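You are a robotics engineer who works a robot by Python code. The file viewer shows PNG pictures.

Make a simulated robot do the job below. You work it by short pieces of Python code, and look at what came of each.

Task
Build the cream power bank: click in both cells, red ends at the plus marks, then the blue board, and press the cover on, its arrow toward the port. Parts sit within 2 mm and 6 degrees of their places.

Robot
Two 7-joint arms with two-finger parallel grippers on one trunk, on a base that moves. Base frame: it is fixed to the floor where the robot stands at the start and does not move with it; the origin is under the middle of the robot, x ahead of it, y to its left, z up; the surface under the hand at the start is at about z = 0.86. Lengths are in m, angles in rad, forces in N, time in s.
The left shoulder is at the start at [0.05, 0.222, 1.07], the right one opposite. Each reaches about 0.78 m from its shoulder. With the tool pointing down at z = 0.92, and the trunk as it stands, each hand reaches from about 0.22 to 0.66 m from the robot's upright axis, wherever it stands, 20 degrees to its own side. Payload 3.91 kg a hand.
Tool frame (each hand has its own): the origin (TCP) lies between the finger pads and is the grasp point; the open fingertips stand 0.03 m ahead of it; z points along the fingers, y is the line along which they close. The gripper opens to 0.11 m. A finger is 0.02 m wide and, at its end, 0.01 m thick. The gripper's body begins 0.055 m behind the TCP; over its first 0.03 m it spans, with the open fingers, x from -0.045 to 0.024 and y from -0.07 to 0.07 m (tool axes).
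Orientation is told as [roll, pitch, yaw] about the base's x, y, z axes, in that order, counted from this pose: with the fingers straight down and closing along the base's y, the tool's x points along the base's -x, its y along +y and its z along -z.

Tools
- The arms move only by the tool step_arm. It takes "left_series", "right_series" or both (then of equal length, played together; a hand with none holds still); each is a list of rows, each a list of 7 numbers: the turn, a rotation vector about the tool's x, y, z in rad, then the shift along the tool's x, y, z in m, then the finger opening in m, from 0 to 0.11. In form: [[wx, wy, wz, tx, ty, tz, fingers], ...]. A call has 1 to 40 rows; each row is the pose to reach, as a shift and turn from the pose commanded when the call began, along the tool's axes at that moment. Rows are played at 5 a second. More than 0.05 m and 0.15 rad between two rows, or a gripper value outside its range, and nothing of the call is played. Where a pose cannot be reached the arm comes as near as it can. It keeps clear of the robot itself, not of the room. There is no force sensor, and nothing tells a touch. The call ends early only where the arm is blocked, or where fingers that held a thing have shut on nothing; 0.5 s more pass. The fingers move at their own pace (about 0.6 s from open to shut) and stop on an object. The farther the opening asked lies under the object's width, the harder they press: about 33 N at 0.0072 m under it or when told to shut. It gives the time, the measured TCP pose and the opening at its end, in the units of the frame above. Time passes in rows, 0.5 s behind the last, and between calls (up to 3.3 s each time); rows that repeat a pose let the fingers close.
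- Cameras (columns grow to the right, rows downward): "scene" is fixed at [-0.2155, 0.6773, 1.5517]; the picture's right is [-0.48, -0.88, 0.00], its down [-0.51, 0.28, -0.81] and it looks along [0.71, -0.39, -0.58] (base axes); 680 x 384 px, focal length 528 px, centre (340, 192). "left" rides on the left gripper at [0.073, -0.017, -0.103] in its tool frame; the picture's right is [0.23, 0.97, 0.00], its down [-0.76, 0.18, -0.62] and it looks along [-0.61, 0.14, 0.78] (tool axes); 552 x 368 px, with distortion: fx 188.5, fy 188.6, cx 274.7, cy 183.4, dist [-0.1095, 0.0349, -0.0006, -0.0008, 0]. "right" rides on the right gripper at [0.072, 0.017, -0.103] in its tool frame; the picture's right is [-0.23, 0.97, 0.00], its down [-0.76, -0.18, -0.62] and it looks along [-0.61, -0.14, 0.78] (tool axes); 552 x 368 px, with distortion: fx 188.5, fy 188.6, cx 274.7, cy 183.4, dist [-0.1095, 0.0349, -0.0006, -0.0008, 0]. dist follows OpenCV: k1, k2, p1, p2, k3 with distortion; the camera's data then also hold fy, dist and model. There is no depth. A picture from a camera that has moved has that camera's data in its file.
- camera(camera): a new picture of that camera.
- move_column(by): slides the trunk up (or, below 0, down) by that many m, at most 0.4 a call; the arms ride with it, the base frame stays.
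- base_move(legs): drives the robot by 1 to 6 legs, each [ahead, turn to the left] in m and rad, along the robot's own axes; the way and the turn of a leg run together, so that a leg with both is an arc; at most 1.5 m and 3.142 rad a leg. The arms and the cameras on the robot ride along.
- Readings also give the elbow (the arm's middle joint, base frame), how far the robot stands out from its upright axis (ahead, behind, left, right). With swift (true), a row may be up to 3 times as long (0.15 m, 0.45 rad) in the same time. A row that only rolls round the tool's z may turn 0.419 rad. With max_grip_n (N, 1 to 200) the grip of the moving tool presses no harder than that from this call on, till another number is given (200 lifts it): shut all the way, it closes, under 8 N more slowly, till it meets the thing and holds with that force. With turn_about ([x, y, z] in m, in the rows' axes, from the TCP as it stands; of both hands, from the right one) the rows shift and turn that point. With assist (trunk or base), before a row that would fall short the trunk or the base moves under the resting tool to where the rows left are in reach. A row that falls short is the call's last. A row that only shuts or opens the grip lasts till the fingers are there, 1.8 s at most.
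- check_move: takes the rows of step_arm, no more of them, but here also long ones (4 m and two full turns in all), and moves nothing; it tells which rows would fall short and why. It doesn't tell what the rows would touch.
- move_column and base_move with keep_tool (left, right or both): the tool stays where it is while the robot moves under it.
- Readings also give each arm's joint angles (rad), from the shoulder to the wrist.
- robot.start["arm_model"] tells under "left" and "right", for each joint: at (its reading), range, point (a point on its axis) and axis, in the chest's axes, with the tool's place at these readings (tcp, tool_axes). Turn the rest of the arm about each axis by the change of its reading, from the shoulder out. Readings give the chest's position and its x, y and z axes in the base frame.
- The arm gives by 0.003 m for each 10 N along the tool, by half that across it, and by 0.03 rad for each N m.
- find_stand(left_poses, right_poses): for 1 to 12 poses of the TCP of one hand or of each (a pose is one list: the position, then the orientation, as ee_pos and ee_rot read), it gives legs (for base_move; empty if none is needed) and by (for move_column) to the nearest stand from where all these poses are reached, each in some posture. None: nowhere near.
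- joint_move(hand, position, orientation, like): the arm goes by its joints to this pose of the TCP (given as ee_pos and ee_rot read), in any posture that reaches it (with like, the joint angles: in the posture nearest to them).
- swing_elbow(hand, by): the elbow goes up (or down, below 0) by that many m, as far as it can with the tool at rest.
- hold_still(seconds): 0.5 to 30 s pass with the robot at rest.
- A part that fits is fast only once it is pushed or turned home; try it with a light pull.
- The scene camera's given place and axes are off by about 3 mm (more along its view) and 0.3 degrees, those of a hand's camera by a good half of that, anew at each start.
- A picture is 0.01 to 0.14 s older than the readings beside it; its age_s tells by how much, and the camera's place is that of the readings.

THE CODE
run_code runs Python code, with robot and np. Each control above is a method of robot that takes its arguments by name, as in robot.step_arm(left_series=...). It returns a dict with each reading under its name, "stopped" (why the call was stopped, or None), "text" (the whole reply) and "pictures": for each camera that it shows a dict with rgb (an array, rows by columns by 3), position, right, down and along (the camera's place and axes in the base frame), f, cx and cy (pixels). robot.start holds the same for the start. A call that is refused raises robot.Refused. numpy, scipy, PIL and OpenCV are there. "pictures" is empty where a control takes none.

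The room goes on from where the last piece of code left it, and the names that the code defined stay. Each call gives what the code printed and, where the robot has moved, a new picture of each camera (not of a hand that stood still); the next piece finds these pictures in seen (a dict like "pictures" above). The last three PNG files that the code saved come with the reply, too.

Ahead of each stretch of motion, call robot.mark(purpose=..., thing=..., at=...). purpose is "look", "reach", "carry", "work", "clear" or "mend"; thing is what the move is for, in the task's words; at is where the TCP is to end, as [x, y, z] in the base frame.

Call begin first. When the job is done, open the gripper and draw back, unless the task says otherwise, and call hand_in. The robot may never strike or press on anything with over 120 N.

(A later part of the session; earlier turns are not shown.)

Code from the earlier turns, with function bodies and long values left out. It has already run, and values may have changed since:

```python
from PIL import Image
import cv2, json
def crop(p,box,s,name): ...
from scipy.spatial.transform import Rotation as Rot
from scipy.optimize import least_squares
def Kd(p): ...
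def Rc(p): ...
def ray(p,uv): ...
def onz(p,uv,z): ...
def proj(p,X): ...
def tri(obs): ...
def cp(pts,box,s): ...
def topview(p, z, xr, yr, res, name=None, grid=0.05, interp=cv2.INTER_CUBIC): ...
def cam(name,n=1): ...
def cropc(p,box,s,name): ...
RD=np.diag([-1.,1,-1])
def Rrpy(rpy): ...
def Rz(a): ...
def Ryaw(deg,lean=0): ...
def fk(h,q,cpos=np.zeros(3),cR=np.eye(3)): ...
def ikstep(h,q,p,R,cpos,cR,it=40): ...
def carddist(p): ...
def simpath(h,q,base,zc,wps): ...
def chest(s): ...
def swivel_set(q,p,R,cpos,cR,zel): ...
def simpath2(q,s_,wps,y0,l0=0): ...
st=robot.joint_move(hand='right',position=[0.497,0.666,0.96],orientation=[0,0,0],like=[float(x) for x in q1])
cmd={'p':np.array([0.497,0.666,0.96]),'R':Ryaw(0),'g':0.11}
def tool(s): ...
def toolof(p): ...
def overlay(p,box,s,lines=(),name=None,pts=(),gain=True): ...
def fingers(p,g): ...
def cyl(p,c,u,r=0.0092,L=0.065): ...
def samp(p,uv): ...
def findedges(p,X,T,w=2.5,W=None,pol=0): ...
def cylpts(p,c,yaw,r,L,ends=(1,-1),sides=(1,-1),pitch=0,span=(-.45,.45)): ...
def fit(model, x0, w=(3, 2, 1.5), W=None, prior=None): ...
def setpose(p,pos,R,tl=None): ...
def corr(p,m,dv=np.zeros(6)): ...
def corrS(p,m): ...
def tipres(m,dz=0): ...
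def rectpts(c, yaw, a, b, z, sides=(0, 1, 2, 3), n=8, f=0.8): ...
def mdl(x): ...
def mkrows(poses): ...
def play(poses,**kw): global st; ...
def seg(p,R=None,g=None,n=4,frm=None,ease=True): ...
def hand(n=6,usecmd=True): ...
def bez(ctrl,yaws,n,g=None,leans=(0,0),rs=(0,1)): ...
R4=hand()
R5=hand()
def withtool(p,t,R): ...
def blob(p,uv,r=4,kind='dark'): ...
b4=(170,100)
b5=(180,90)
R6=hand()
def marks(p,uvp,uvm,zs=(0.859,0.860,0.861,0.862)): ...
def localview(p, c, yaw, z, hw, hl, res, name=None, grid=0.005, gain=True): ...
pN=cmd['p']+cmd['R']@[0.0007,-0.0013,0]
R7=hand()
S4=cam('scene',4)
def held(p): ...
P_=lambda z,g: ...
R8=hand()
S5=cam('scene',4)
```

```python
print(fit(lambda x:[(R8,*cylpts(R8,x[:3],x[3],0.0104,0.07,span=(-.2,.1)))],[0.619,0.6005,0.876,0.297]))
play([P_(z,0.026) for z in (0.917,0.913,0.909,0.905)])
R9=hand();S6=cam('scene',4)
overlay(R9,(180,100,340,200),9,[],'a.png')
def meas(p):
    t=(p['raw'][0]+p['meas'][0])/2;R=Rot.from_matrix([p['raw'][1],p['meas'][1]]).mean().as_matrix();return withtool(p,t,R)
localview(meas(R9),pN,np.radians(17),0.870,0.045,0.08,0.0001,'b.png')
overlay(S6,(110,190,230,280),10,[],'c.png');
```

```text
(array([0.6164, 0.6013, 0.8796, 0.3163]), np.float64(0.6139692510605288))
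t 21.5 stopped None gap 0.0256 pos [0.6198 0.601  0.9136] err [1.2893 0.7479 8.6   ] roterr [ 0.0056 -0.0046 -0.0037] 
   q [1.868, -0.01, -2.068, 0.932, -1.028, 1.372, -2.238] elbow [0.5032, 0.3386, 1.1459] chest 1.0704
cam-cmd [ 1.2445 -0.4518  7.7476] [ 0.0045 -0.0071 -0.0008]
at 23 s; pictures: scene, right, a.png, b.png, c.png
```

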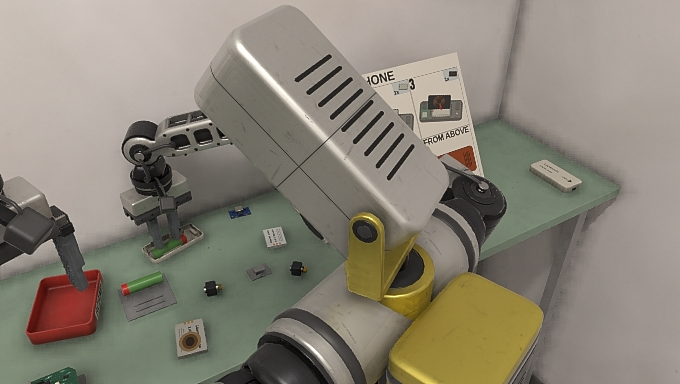

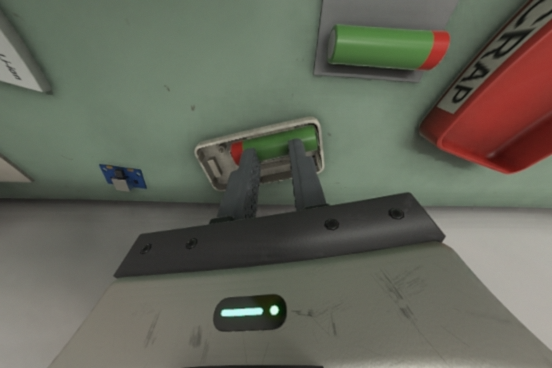

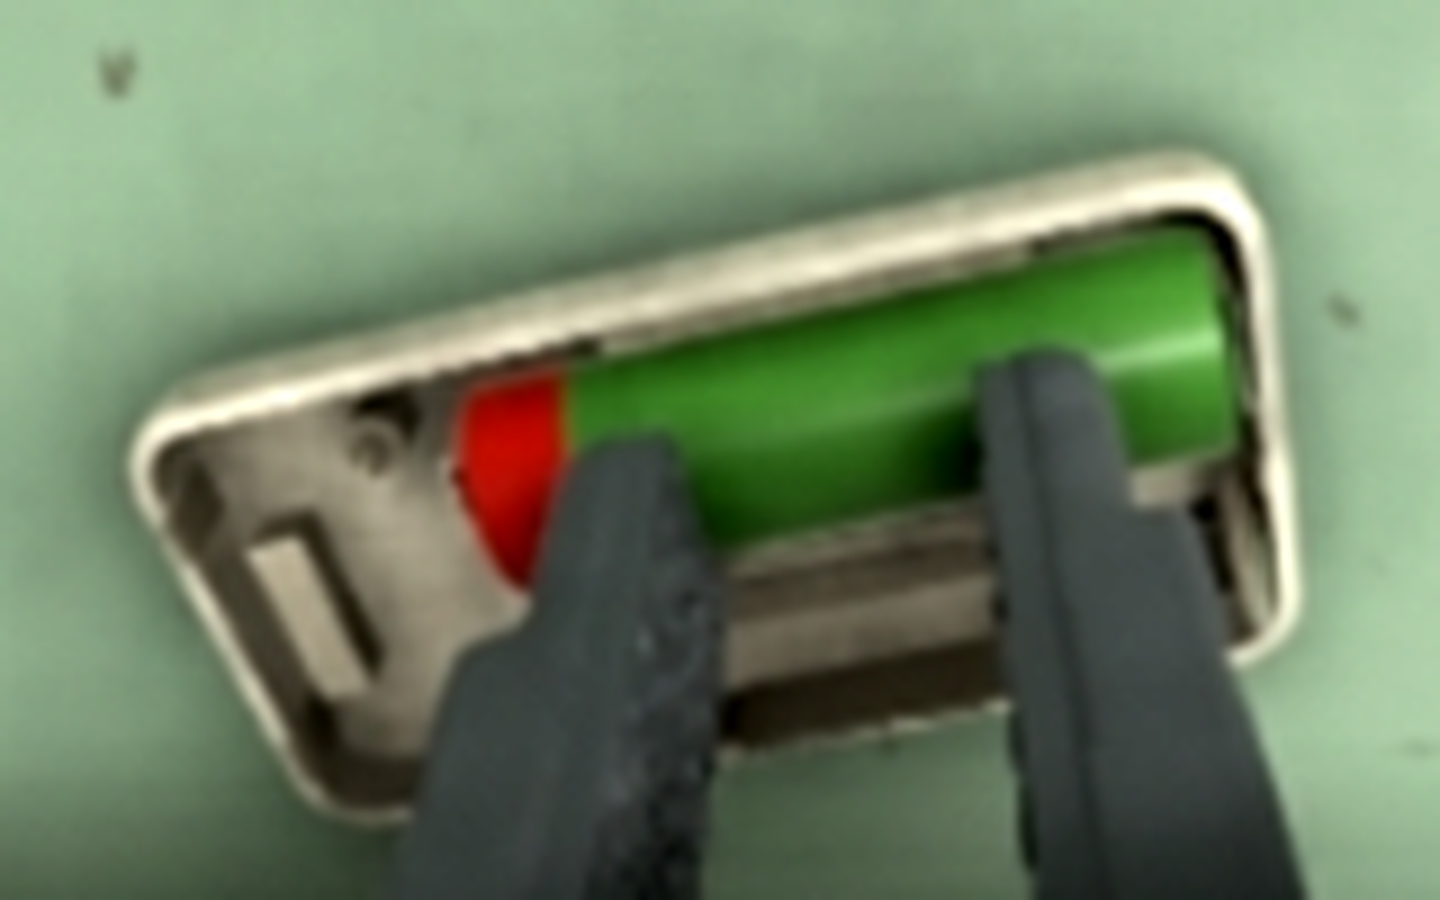

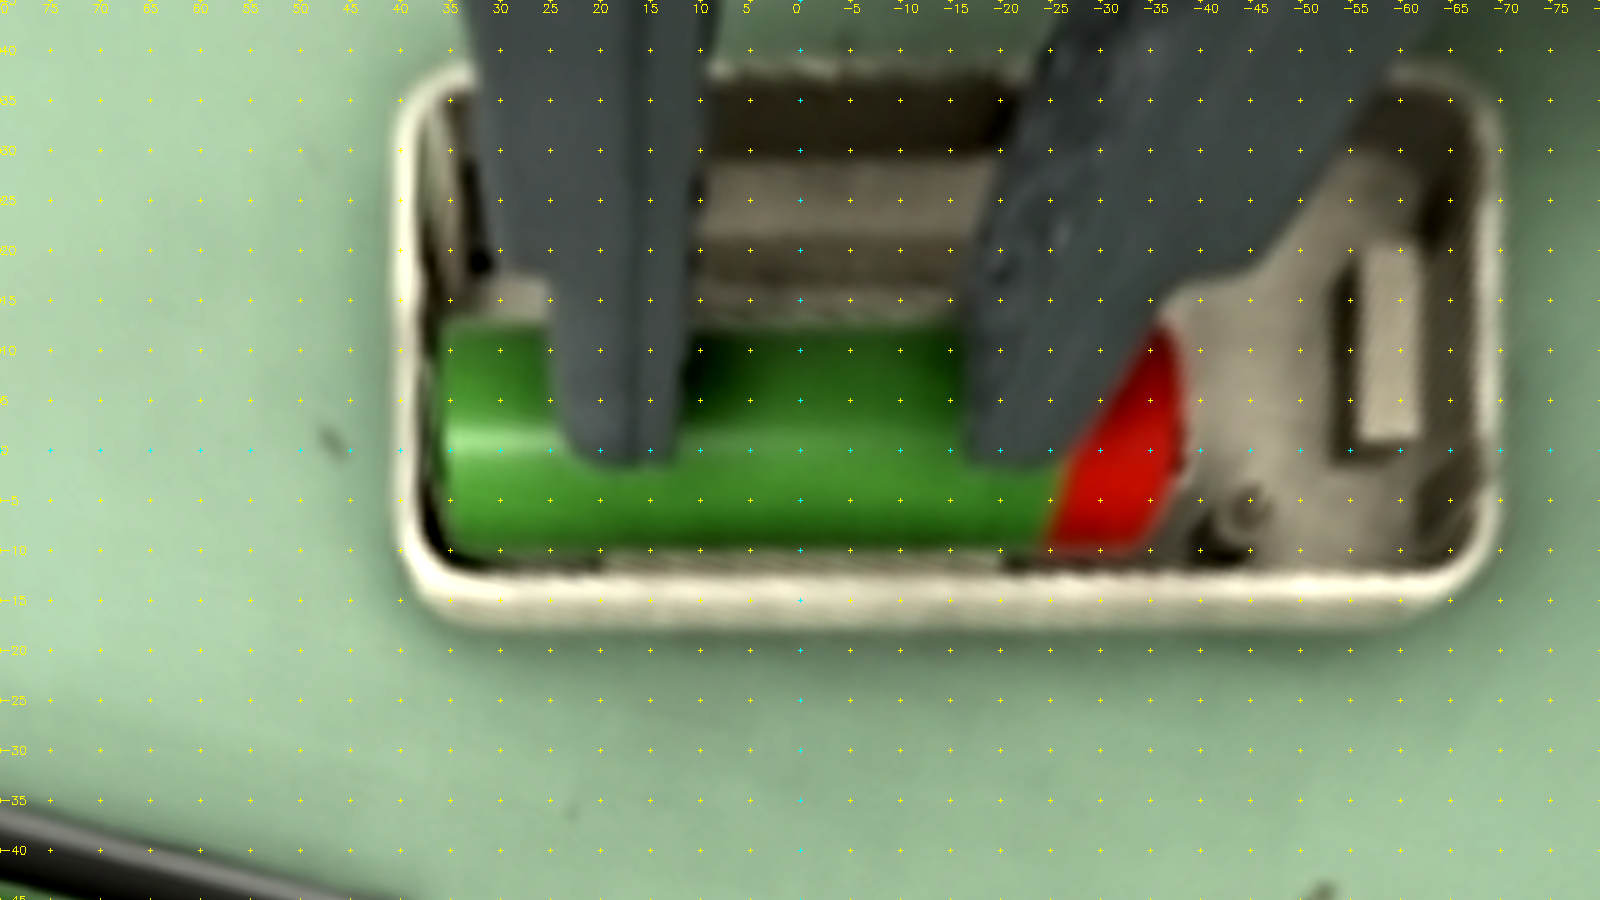

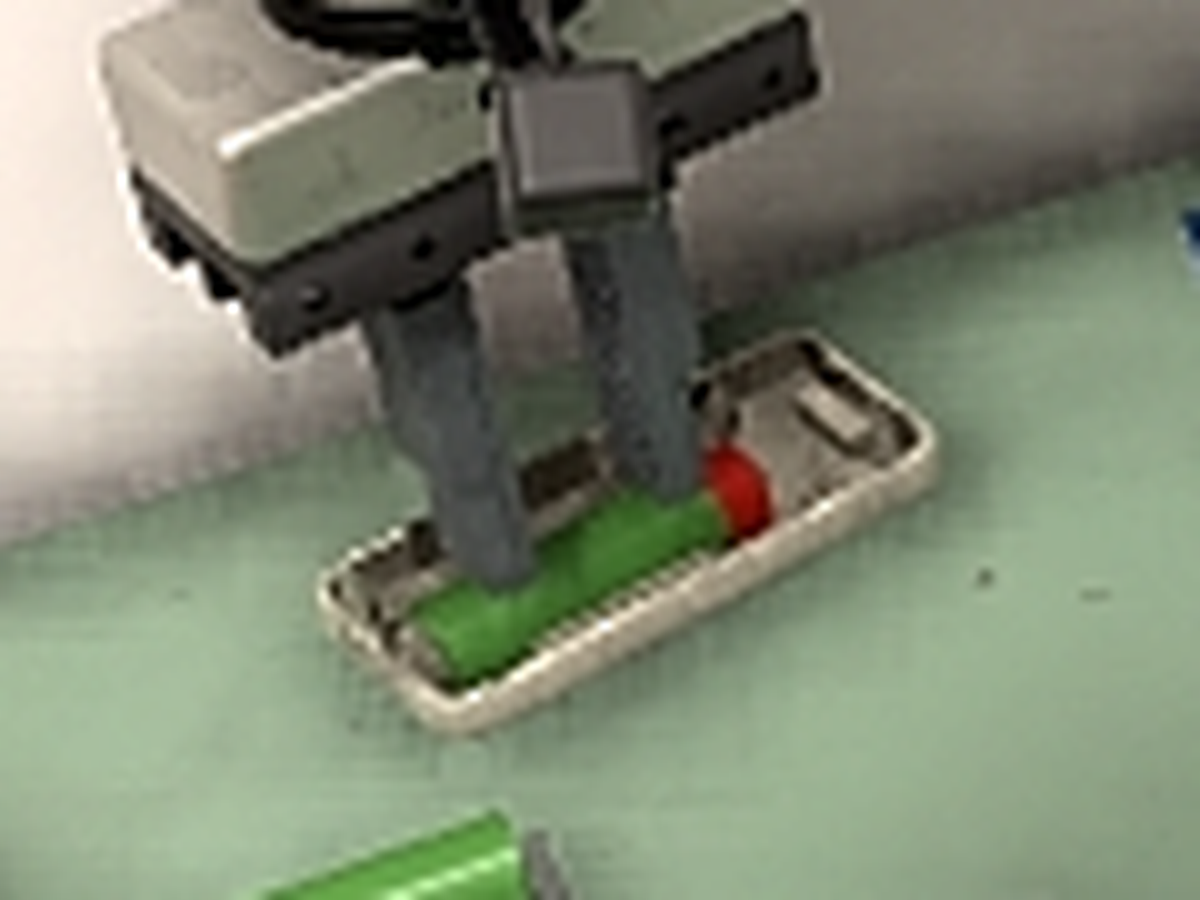

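```python
mh=np.array([0.0011,0.0011,0.0,0.002,-0.003,-0.003])
def hook(c,yaw,dx,z,lean,g=0.036):
    R=Ryaw(yaw,lean);corner=np.r_[c,z]+Rz(np.radians(yaw))@[dx,0,0];return (corner-R@[0.01,0,0.03],R,g)
c0=np.array([0.6188,0.6005]);c1=np.array([0.5905,0.597])
poses=[P_(0.916,0.026),hook(c0,17,-0.003,0.889,3),hook(c0,17,0.009,0.888,8),hook(c0,17,0.0125,0.883,10),hook(c0,17,0.0125,0.878,10)]
for s in np.linspace(0,1,8)[1:]: poses.append(hook(c0+(c1-c0)*s,17-15*s,0.009,0.878,10))
def wallclear(p,R):
    pts=[[x_,y_,z_] for x_ in(-0.045,0.024) for y_ in(-0.07,0.07) for z_ in(-0.055,-0.11)]+[[x_,y_,-0.19] for x_ in(-.05,.05) for y_ in(-.05,.05)]+[[0.115,y_,-0.12] for y_ in(-0.01,0.05)]
    X=np.array(pts)@R.T+p;return (0.731-0.036*X[:,1]-X[:,0]).min()
print([round(wallclear(p,R),3) for p,R,g in poses])
robot.mark(purpose='work',thing='power bank shell',at=[float(v) for v in poses[-1][0]])
play(poses)
R10=hand();S7=cam('scene',4)
overlay(R10,(180,100,340,200),9,[],'a.png')
localview(meas(R10),c1,np.radians(2),0.871,0.045,0.08,0.0001,'b.png')
overlay(S7,(110,200,230,290),10,[],'c.png');
```

```text
[np.float64(0.029), np.float64(0.027), np.float64(0.023), np.float64(0.022), np.float64(0.022), np.float64(0.032), np.float64(0.038), np.float64(0.044), np.float64(0.051), np.float64(0.057), np.float64(0.064), np.float64(0.07)]
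t 25.2 stopped None gap 0.0364 pos [0.6039 0.5971 0.9093] err [-0.2303 -0.376   0.0193] roterr [ 0.0002 -0.0065  0.0001] 
   q [1.997, 0.003, -2.18, 1.213, -1.107, 1.182, -1.766] elbow [0.4941, 0.3314, 1.1828] chest 1.0702
cam-cmd [-0.7855 -0.4212  0.0128] [-0.0007 -0.0046  0.0001]
at 25 s; pictures: scene, right, a.png, b.png, c.png
```

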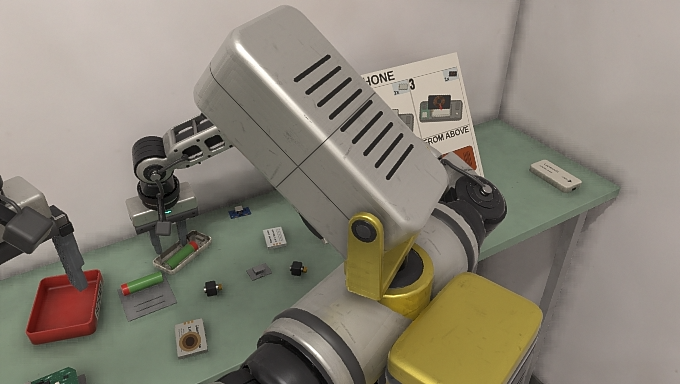

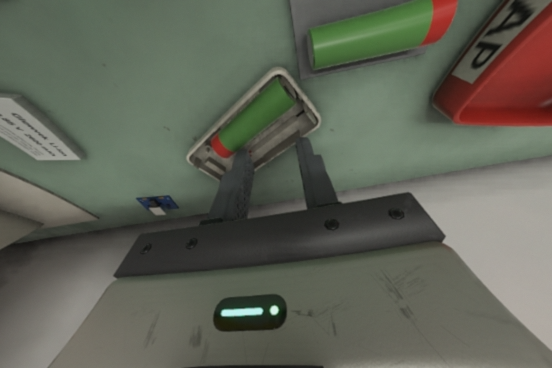

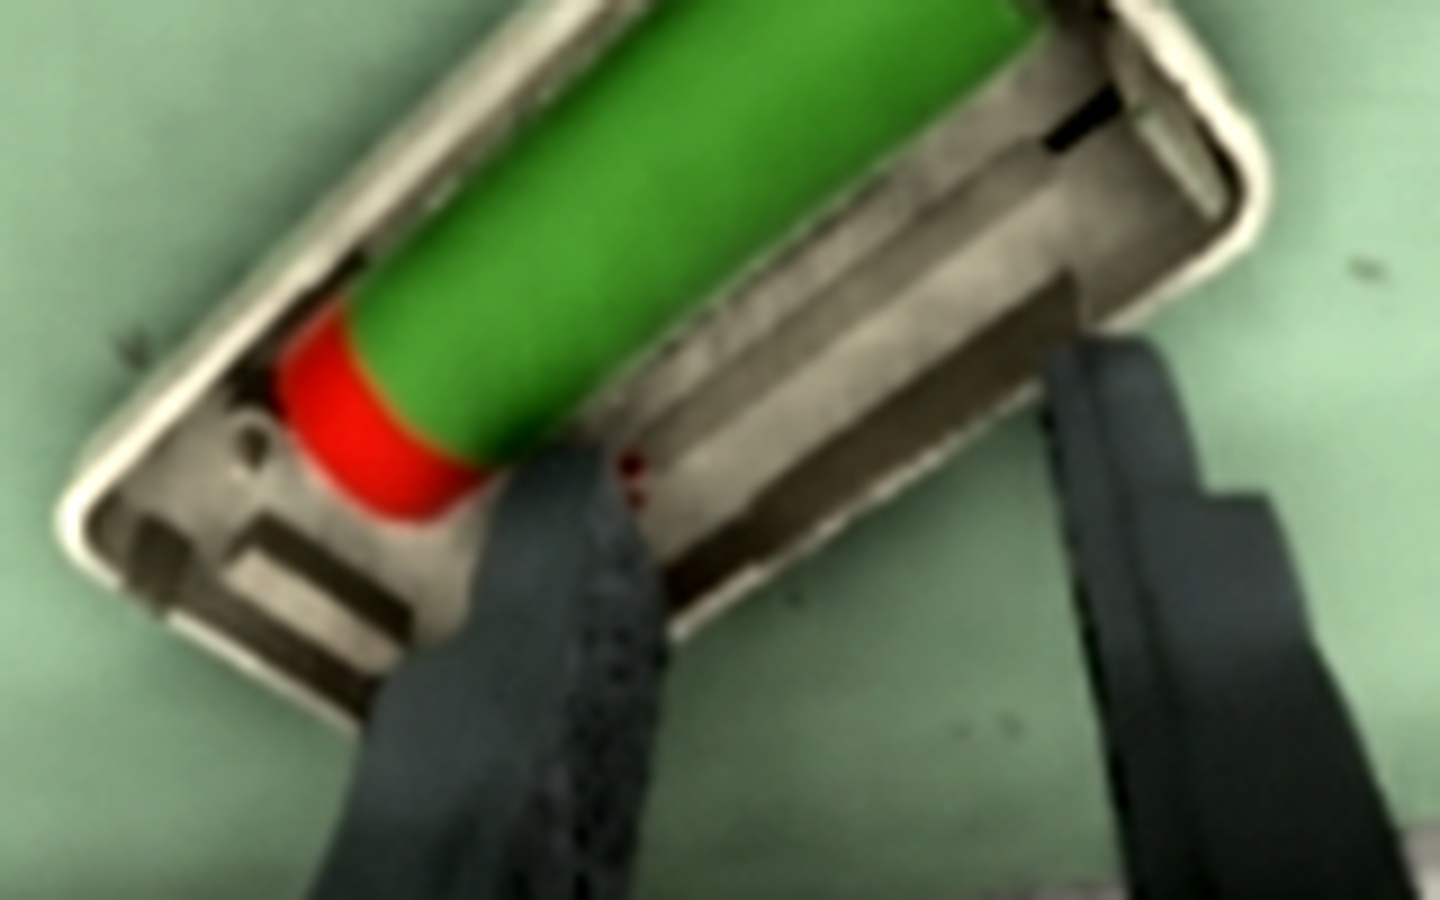

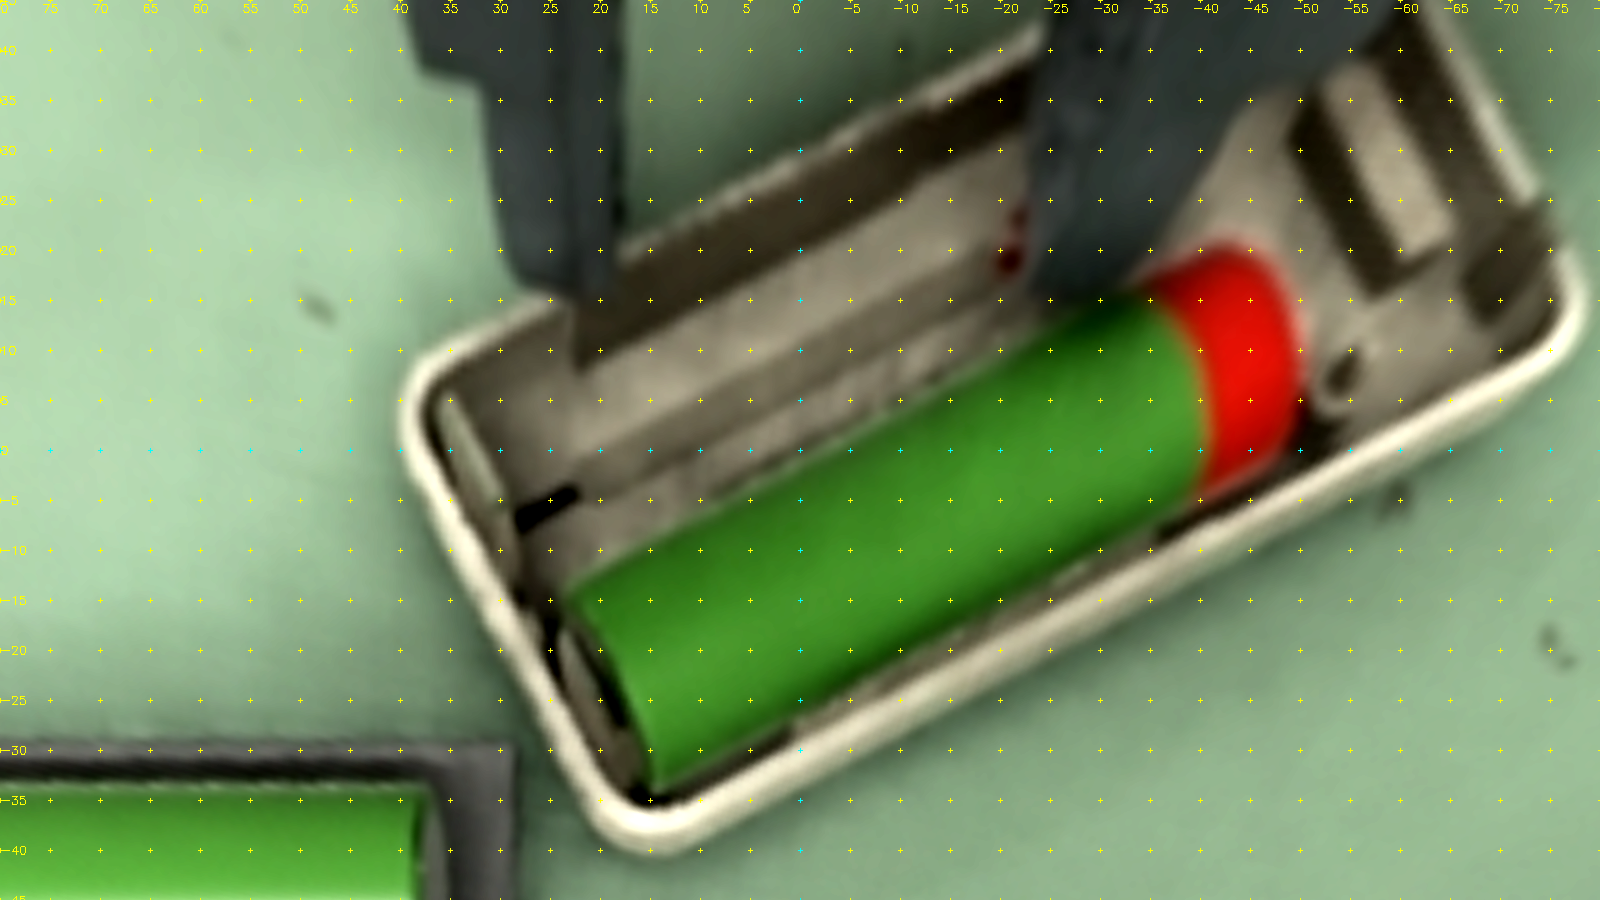

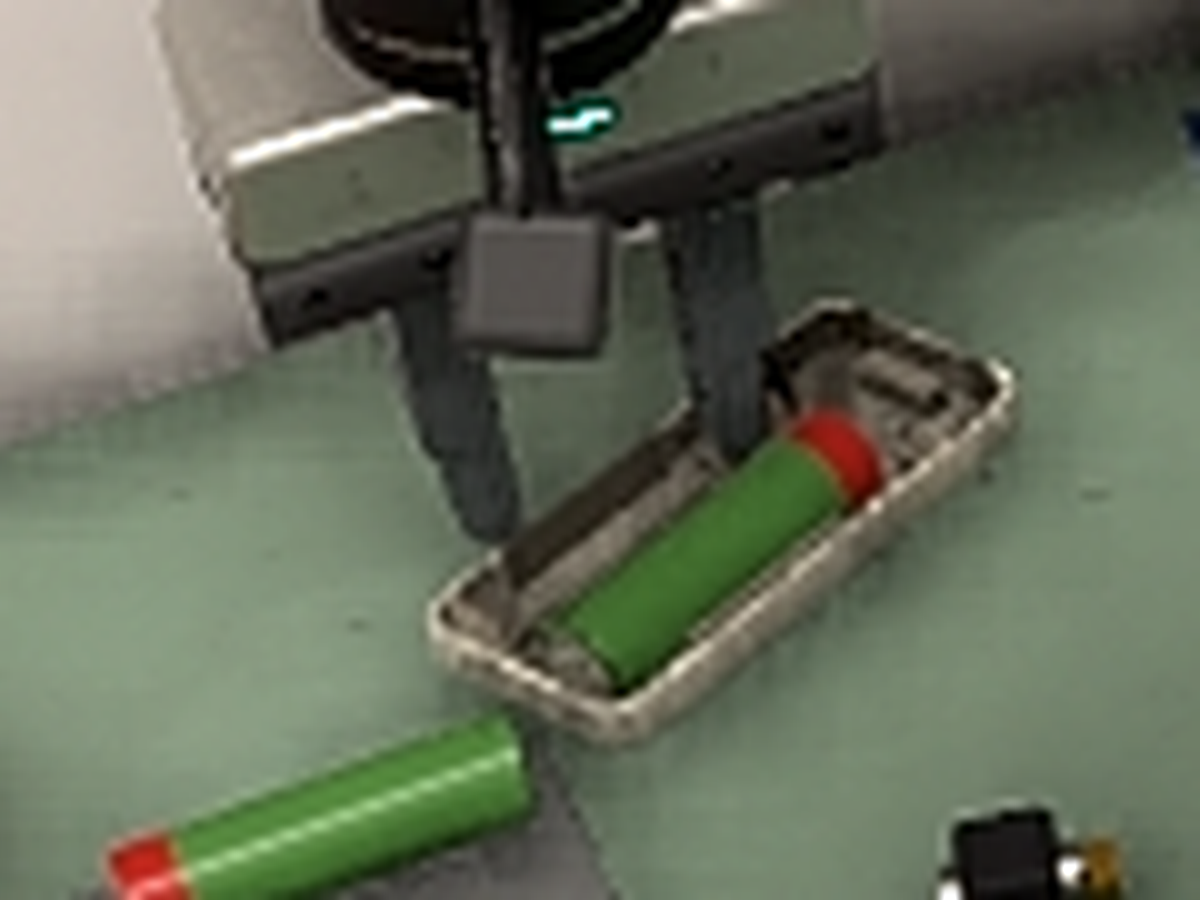

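```python
poses=bez([(0.604,0.597,0.975),(0.56,0.63,0.975),(0.5437,0.6675,0.965),(0.5437,0.6675,0.935)],(2,-177.6),28,g=lambda s:0.036 if s<0.3 else 0.08,leans=(10,0),rs=(0.04,1))
print([round(wallclear(p,R),3) for p,R,g in poses]);print(max(Rot.from_matrix(a[1].T@b[1]).magnitude() for a,b in zip(poses,poses[1:])))
r=robot.check_move(right_series=mkrows(poses));print(r['text'])
if 'every row' in r['text']:
    robot.mark(purpose='reach',thing='second cell',at=[0.5437,0.6675,0.903])
    play(poses)
    R11=hand();S8=cam('scene',4)
    print(fit(lambda x:[(R11,*cylpts(R11,x[:3],x[3],0.0105,0.07))],[0.5437,0.6675,0.8725,0.04]))
    overlay(R11,(180,0,460,200),5,[],'a.png')
    overlay(S8,(70,120,250,330),6,[],'c.png');
```

```text
[np.float64(0.071), np.float64(0.07), np.float64(0.065), np.float64(0.059), np.float64(0.054), np.float64(0.05), np.float64(0.047), np.float64(0.045), np.float64(0.044), np.float64(0.045), np.float64(0.048), np.float64(0.052), np.float64(0.059), np.float64(0.067), np.float64(0.071), np.float64(0.071), np.float64(0.059), np.float64(0.05), np.float64(0.043), np.float64(0.038), np.float64(0.035), np.float64(0.033), np.float64(0.034), np.float64(0.035), np.float64(0.038), np.float64(0.041), np.float64(0.045), np.float64(0.048)]
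0.14584516399076702
every row is in reach
t 31.3 stopped None gap 0.0800 pos [0.5429 0.6681 0.9351] err [-0.8  0.6  0.1] roterr [ 0.001  -0.001  -0.0003] 
   q [1.943, -0.227, -2.087, 0.88, -0.899, 1.386, 1.29] elbow [0.4622, 0.3941, 1.1661] chest 1.0706
cam-cmd [ 0.6611 -0.4915 -0.4857] [ 0.0011 -0.0014  0.0024]
(array([0.541 , 0.6673, 0.8717, 0.0441]), np.float64(0.1593339568013195))
at 31 s; pictures: scene, right, a.png, c.png
```

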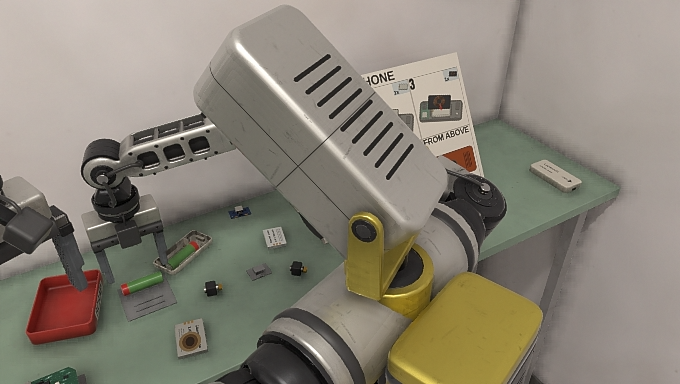

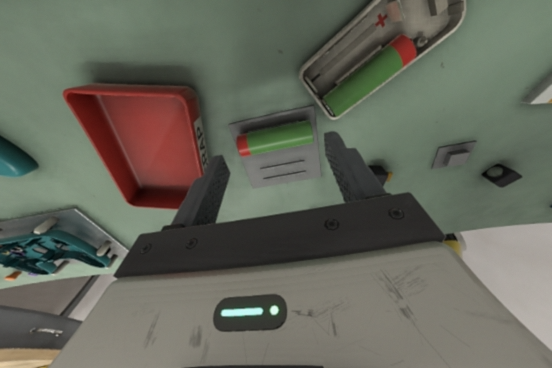

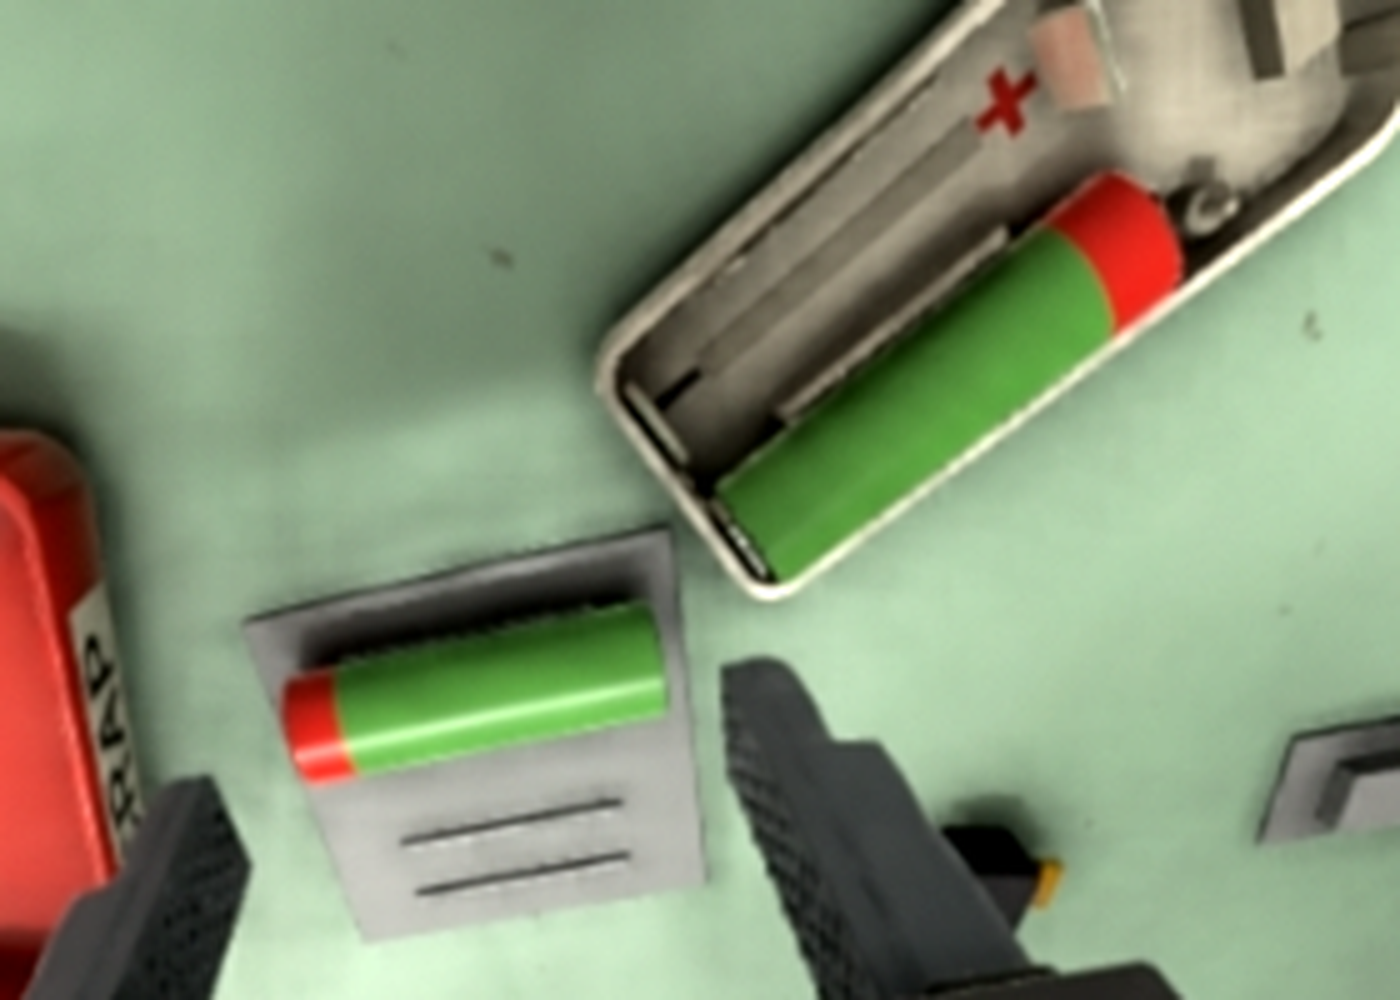

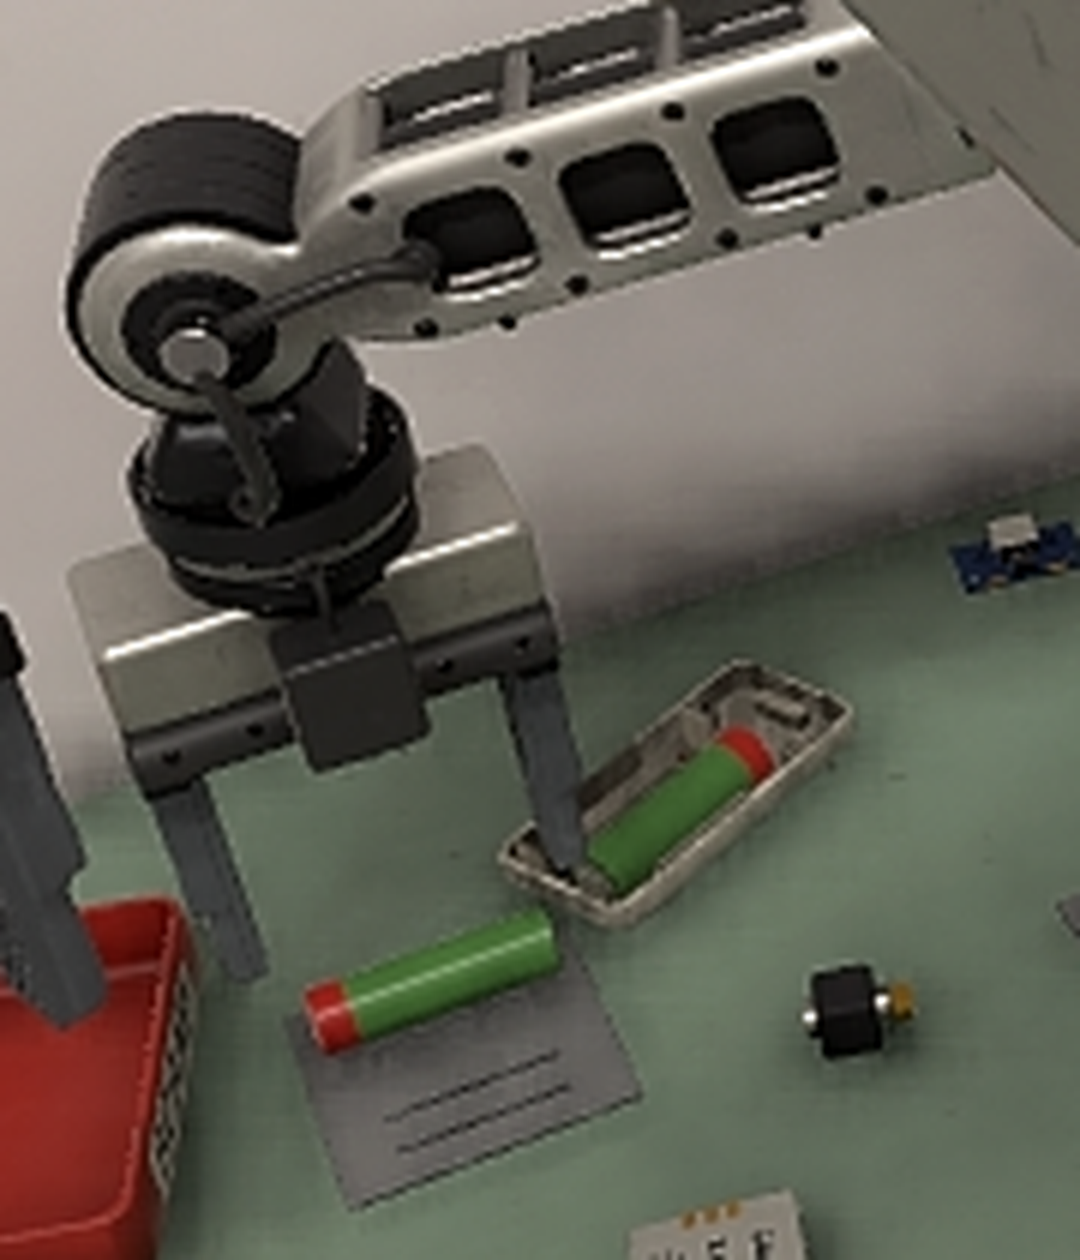

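```python
def best(p,free=True):
    ts=[p['raw'][0],p['meas'][0]]+([p['tool'][0]] if free else []);Rs=[p['raw'][1],p['meas'][1]]
    return withtool(p,np.mean(ts,0),Rot.from_matrix(Rs).mean().as_matrix())
V={'4':best(R4),'5':best(R5),'6':best(R6),'7':best(R7,False),'8':best(R8),'9':best(R9,False),'10':best(R10),'11':best(R11)}
a=topview(V['11'],0.86,(0.46,0.68),(0.44,0.72),0.00035,None,0.05);b=topview(V['4'],0.86,(0.46,0.68),(0.44,0.72),0.00035,None,0.05)
Image.fromarray(np.clip(np.hstack([a,b])*1.6,0,255).astype('u1')).save('a.png')
stA=onz(V['11'],cp([(1311,326)],(180,0),5),0.86)[0];stB=onz(V['11'],cp([(502,259)],(180,0),5),0.86)[0];print(stA,stB)
def rblob(p,X,r=0.005):
    X=np.array(X,float)
    for it in range(5):
        s=np.arange(-r,r+1e-9,0.0002);U,W=np.meshgrid(s,s);Pn=np.c_[U.ravel()+X[0],W.ravel()+X[1],np.full(U.size,X[2])]
        f=-samp(p,proj(p,Pn)).mean(1);A=np.c_[np.ones(U.size),U.ravel(),W.ravel()];f=f-A@np.linalg.lstsq(A,f,rcond=None)[0]
        k=(U*U+W*W<=r*r).ravel();w=np.clip(f-0.25*f[k].max(),0,None)*k;X[:2]+=[(w*U.ravel()).sum()/w.sum(),(w*W.ravel()).sum()/w.sum()]
    return X
OBS=[]
for i,(X,vs) in enumerate([(stA,['4','5','6','7','8','9','11']),(stB,['5','8','9','10','11'])]):
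    for v in vs:
        Y=rblob(V[v],X);print(i,v,Y);OBS.append((i,v,proj(V[v],Y)[0]))
def BA(V,OBS,X0):
    keys=list(V);n=len(X0)
    def res(x):
        m=x[:6];X=x[7:7+3*n].reshape(-1,3);dv=x[7+3*n:].reshape(-1,6);C={k:corr(V[k],m,dv[j]) for j,k in enumerate(keys)}
        r=[(proj(C[v],X[i])[0]-uv)/0.25 for i,v,uv in OBS]
        return np.r_[np.concatenate(r),tipres(m,x[6])/0.6,(x[6]+0.002)/0.0015,m[:3]/0.002,m[3:]/0.003,(dv[:,:3]/0.0004).ravel(),(dv[:,3:]/0.001).ravel(),(X[0,2]-X[1,2])/0.0001]
    o=least_squares(res,np.r_[mh,-0.002,np.ravel(X0),np.zeros(6*len(keys))],x_scale=0.001);sd=np.sqrt(np.diag(np.linalg.inv(o.jac.T@o.jac)))
    print('m',o.x[:7],'sd',sd[:7],'\nX',o.x[7:7+3*n].reshape(-1,3),sd[7:10],'cost',o.cost,'tip',tipres(o.x[:6],o.x[6]));return o.x
xb=BA(V,OBS,[stA,stB])
```

```text
[0.5782 0.5151 0.86  ] [0.6091 0.65   0.86  ]
0 4 [0.5796 0.5151 0.86  ]
0 5 [0.5799 0.5152 0.86  ]
0 6 [0.5798 0.515  0.86  ]
0 7 [0.5798 0.514  0.86  ]
0 8 [0.5797 0.5149 0.86  ]
0 9 [0.5801 0.5148 0.86  ]
0 11 [0.5783 0.5152 0.86  ]
1 5 [0.6109 0.65   0.86  ]
1 8 [0.6107 0.6498 0.86  ]
1 9 [0.611  0.6496 0.86  ]
1 10 [0.611  0.6487 0.86  ]
1 11 [0.6093 0.65   0.86  ]
m [ 0.0011  0.0014 -0.      0.0017 -0.0001 -0.0018 -0.0022] sd [0.0005 0.0004 0.0012 0.002  0.0027 0.0024 0.0012] 
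X [[0.579  0.5153 0.8608]
 [0.6099 0.6494 0.8607]] [0.0004 0.0008 0.0014] cost 7.735928404352286 tip [-0.0294  0.1544  0.4391  0.7542 -0.6481 -0.5925 -0.4648  0.3388]
at 31 s; pictures: a.png
```

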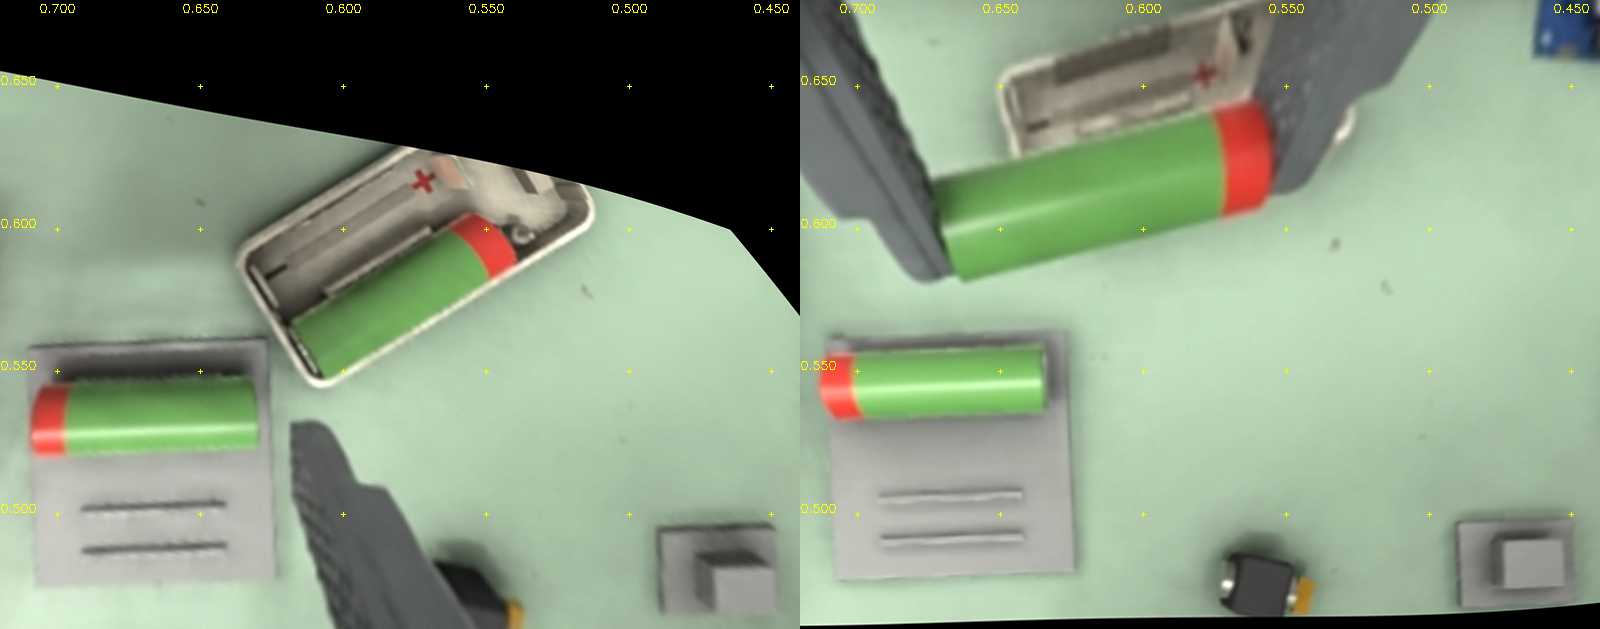

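```python
mh=xb[:6].copy();dv=xb[13:].reshape(-1,6)
V={k:corr(V[k],mh,dv[j]) for j,k in enumerate(V)}
ZT=0.8605
print(fit(lambda x:[(V[k],*cylpts(V[k],x[:3],x[3],x[4],0.07,ends=(1,-1) if k=='11' else (1,))) for k in ('4','5','6','8','11')],[0.5425,0.6675,0.8725,0.04,0.0105]))
b11=(180,0)
marks(V['11'],*cp([(1006,102),(677,391)],b11,5),zs=(0.862,0.863))
cS=(0.5925,0.592)
localview(V['11'],cS,np.radians(30),0.8625,0.04,0.08,0.0001,'a.png')
localview(V['10'],cS,np.radians(30),0.8625,0.04,0.08,0.0001,'b.png');
for k in('10','11'): print(Rz(np.radians(30)).T@(V[k]['position']-[*cS,0.8625]))
```

```text
(array([0.5424, 0.6666, 0.8728, 0.0401, 0.0107]), np.float64(0.2882499372058588))
0.862 [0.6014 0.5979 0.862 ] len 0.0604 yaw 31.67 in tool [0.0545 0.0719 0.0728]
0.863 [0.6015 0.5982 0.863 ] len 0.0601 yaw 31.67 in tool [0.0546 0.0716 0.0718]
[-0.0586  0.058   0.1352]
[0.0516 0.0394 0.1754]
at 31 s; pictures: a.png, b.png
```

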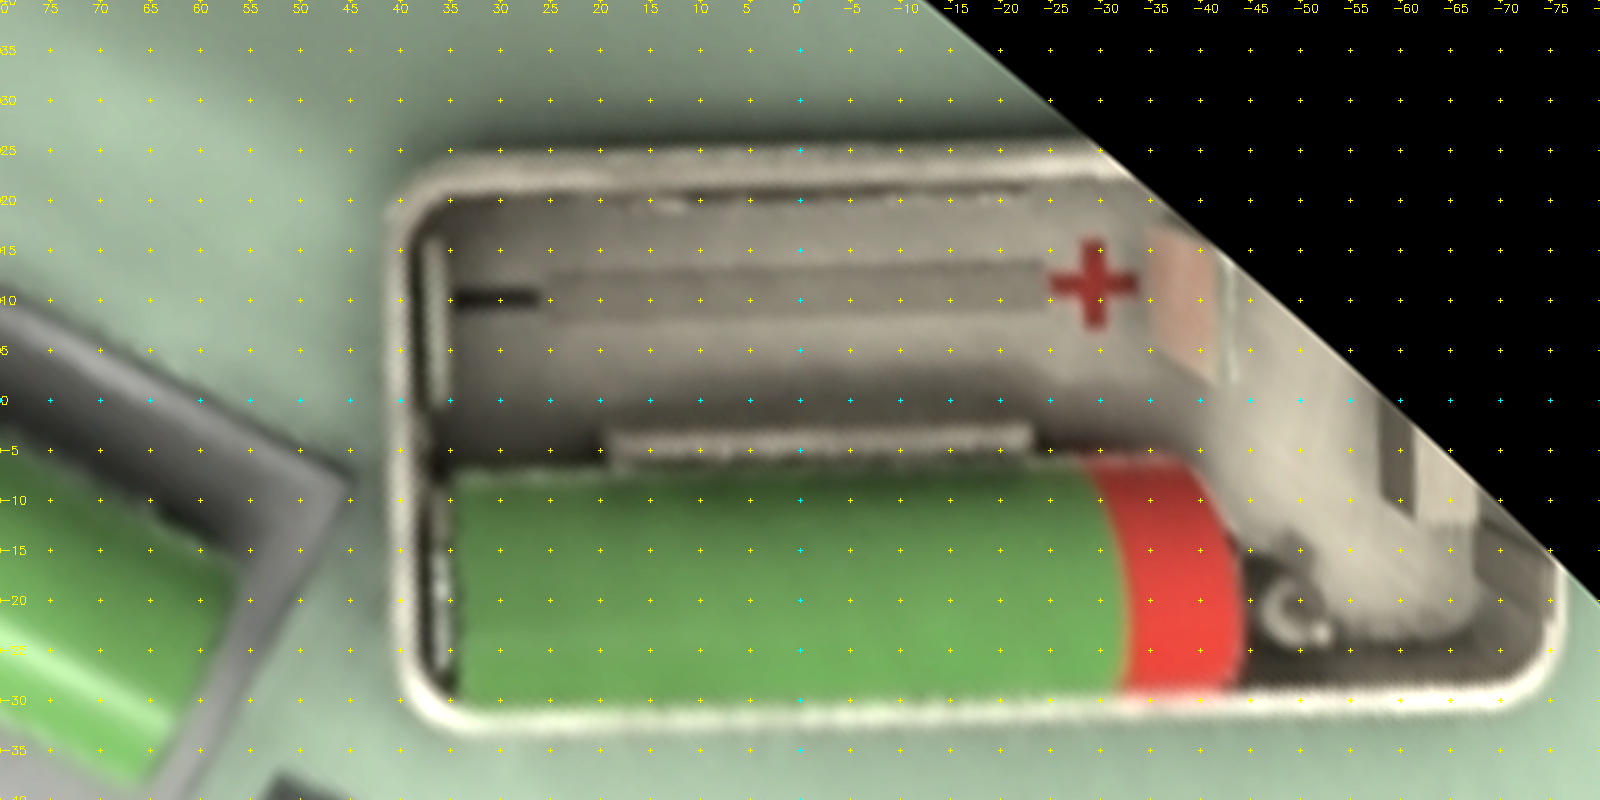

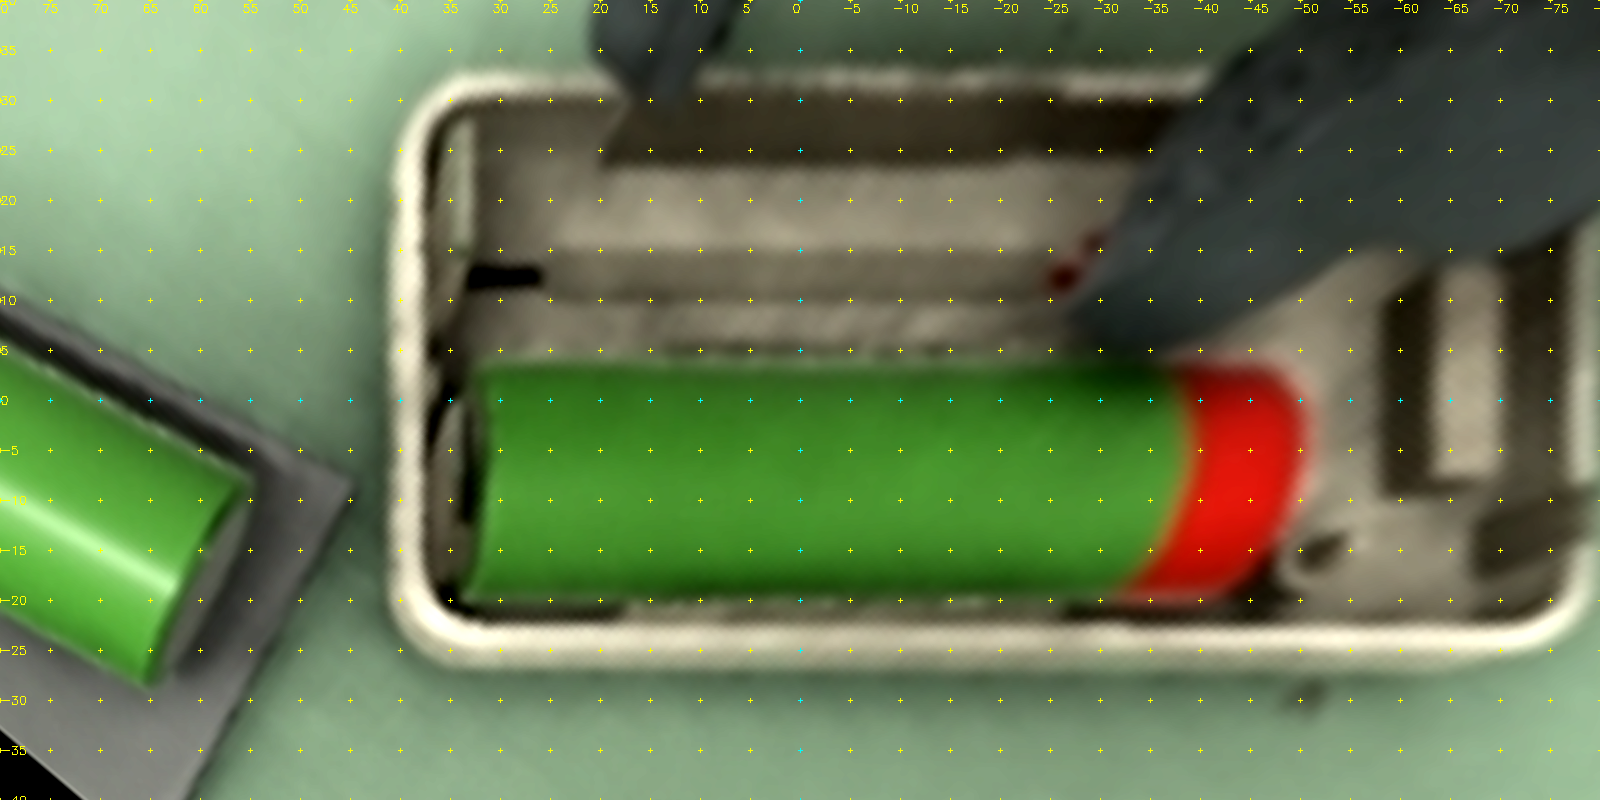

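```python
play(seg([0.5422,0.6670,0.9043],Ryaw(-177.7),0.076,4)+[(np.array([0.5422,0.6670,0.9043]),Ryaw(-177.7),0.061)])
assert 0.066<st['right_finger_gap']<0.072
poses=bez([(0.5422,0.667,0.975),(0.545,0.65,0.96),(0.59,0.61,0.96),(0.6014,0.5979,0.955),(0.6014,0.5979,0.932)],(-177.7,31.5),34,rs=(0.05,1))
print(min(round(wallclear(p,R),3) for p,R,g in poses),max(Rot.from_matrix(a[1].T@b[1]).magnitude() for a,b in zip(poses,poses[1:])),[round(p[2],3) for p,R,g in poses])
r=robot.check_move(right_series=mkrows(poses));print(r['text'])
if 'every row' in r['text']:
    robot.mark(purpose='carry',thing='second cell',at=[0.6014,0.5979,0.91])
    play(poses)
    R12=hand();held(R12)
    localview(R12,cmd['p'],np.radians(31.5),0.8625,0.045,0.08,0.0001,'a.png')
```

```text
t 33.0 stopped None gap 0.0692 pos [0.5418 0.6675 0.9041] err [-0.4  0.5 -0.2] roterr [ 0.001  -0.001   0.0015] 
   q [1.897, -0.225, -2.11, 0.911, -0.925, 1.326, 1.309] elbow [0.4598, 0.3943, 1.1521] chest 1.0706
0.034 0.14120363750920145 [np.float64(0.91), np.float64(0.915), np.float64(0.921), np.float64(0.927), np.float64(0.933), np.float64(0.938), np.float64(0.942), np.float64(0.946), np.float64(0.95), np.float64(0.953), np.float64(0.955), np.float64(0.957), np.float64(0.958), np.float64(0.959), np.float64(0.959), np.float64(0.959), np.float64(0.959), np.float64(0.958), np.float64(0.958), np.float64(0.957), np.float64(0.956), np.float64(0.955), np.float64(0.953), np.float64(0.952), np.float64(0.95), np.float64(0.948), np.float64(0.946), np.float64(0.944), np.float64(0.942), np.float64(0.94), np.float64(0.938), np.float64(0.936), np.float64(0.934), np.float64(0.932)]
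right hand would fall short: row 28, 29, 30, 31, 32, 33, 34 (row 28: joint 3, 7 at its end (1 is at the shoulder); short by 0.001 m and 1.1 rad; another posture of the arm reaches the last pose; with assist the robot looks for a place from which the rows are in reach)
at 33 s; pictures: scene, right
```

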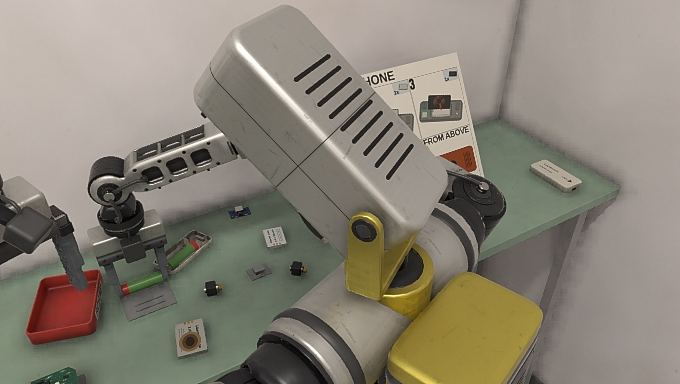

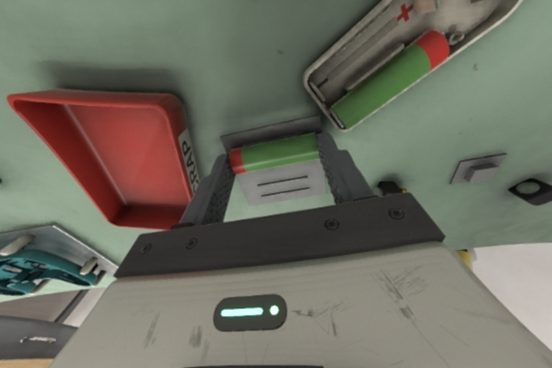

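```python
def mkrows(poses):
    o=[];prev=np.zeros(3)
    for p,R,g in poses:
        w=Rot.from_matrix(cmd['R'].T@R).as_rotvec();n=np.linalg.norm(w)
        if n>1e-6:
            w2=w*(1-2*np.pi/n)
            if np.linalg.norm(w2-prev)<np.linalg.norm(w-prev): w=w2
        prev=w;o.append([float(v) for v in np.r_[w,cmd['R'].T@(p-cmd['p']),g]])
    return o
r=robot.check_move(right_series=mkrows(poses));print(r['text'])
if 'every row' in r['text']:
    robot.mark(purpose='carry',thing='second cell',at=[0.6014,0.5979,0.91])
    play(poses)
    R12=hand();held(R12)
    localview(R12,cmd['p'],np.radians(31.5),0.8625,0.045,0.08,0.0001,'a.png')
```

```text
every row is in reach
t 40.1 stopped None gap 0.0692 pos [0.6029 0.597  0.932 ] err [ 1.5 -0.9  0. ] roterr [ 0.0009  0.0005 -0.0028] 
   q [1.775, 0.075, -1.749, 1.042, -1.312, 1.534, -2.36] elbow [0.5141, 0.3224, 1.1279] chest 1.0706
cam-cmd [-0.2143  0.4468 -0.1678] [ 0.0019  0.003  -0.001 ]
held (local) [  2.6744  -0.1184 -34.2454] -0.009992804261514197 0.20861476894287395
at 40 s; pictures: scene, right, a.png
```

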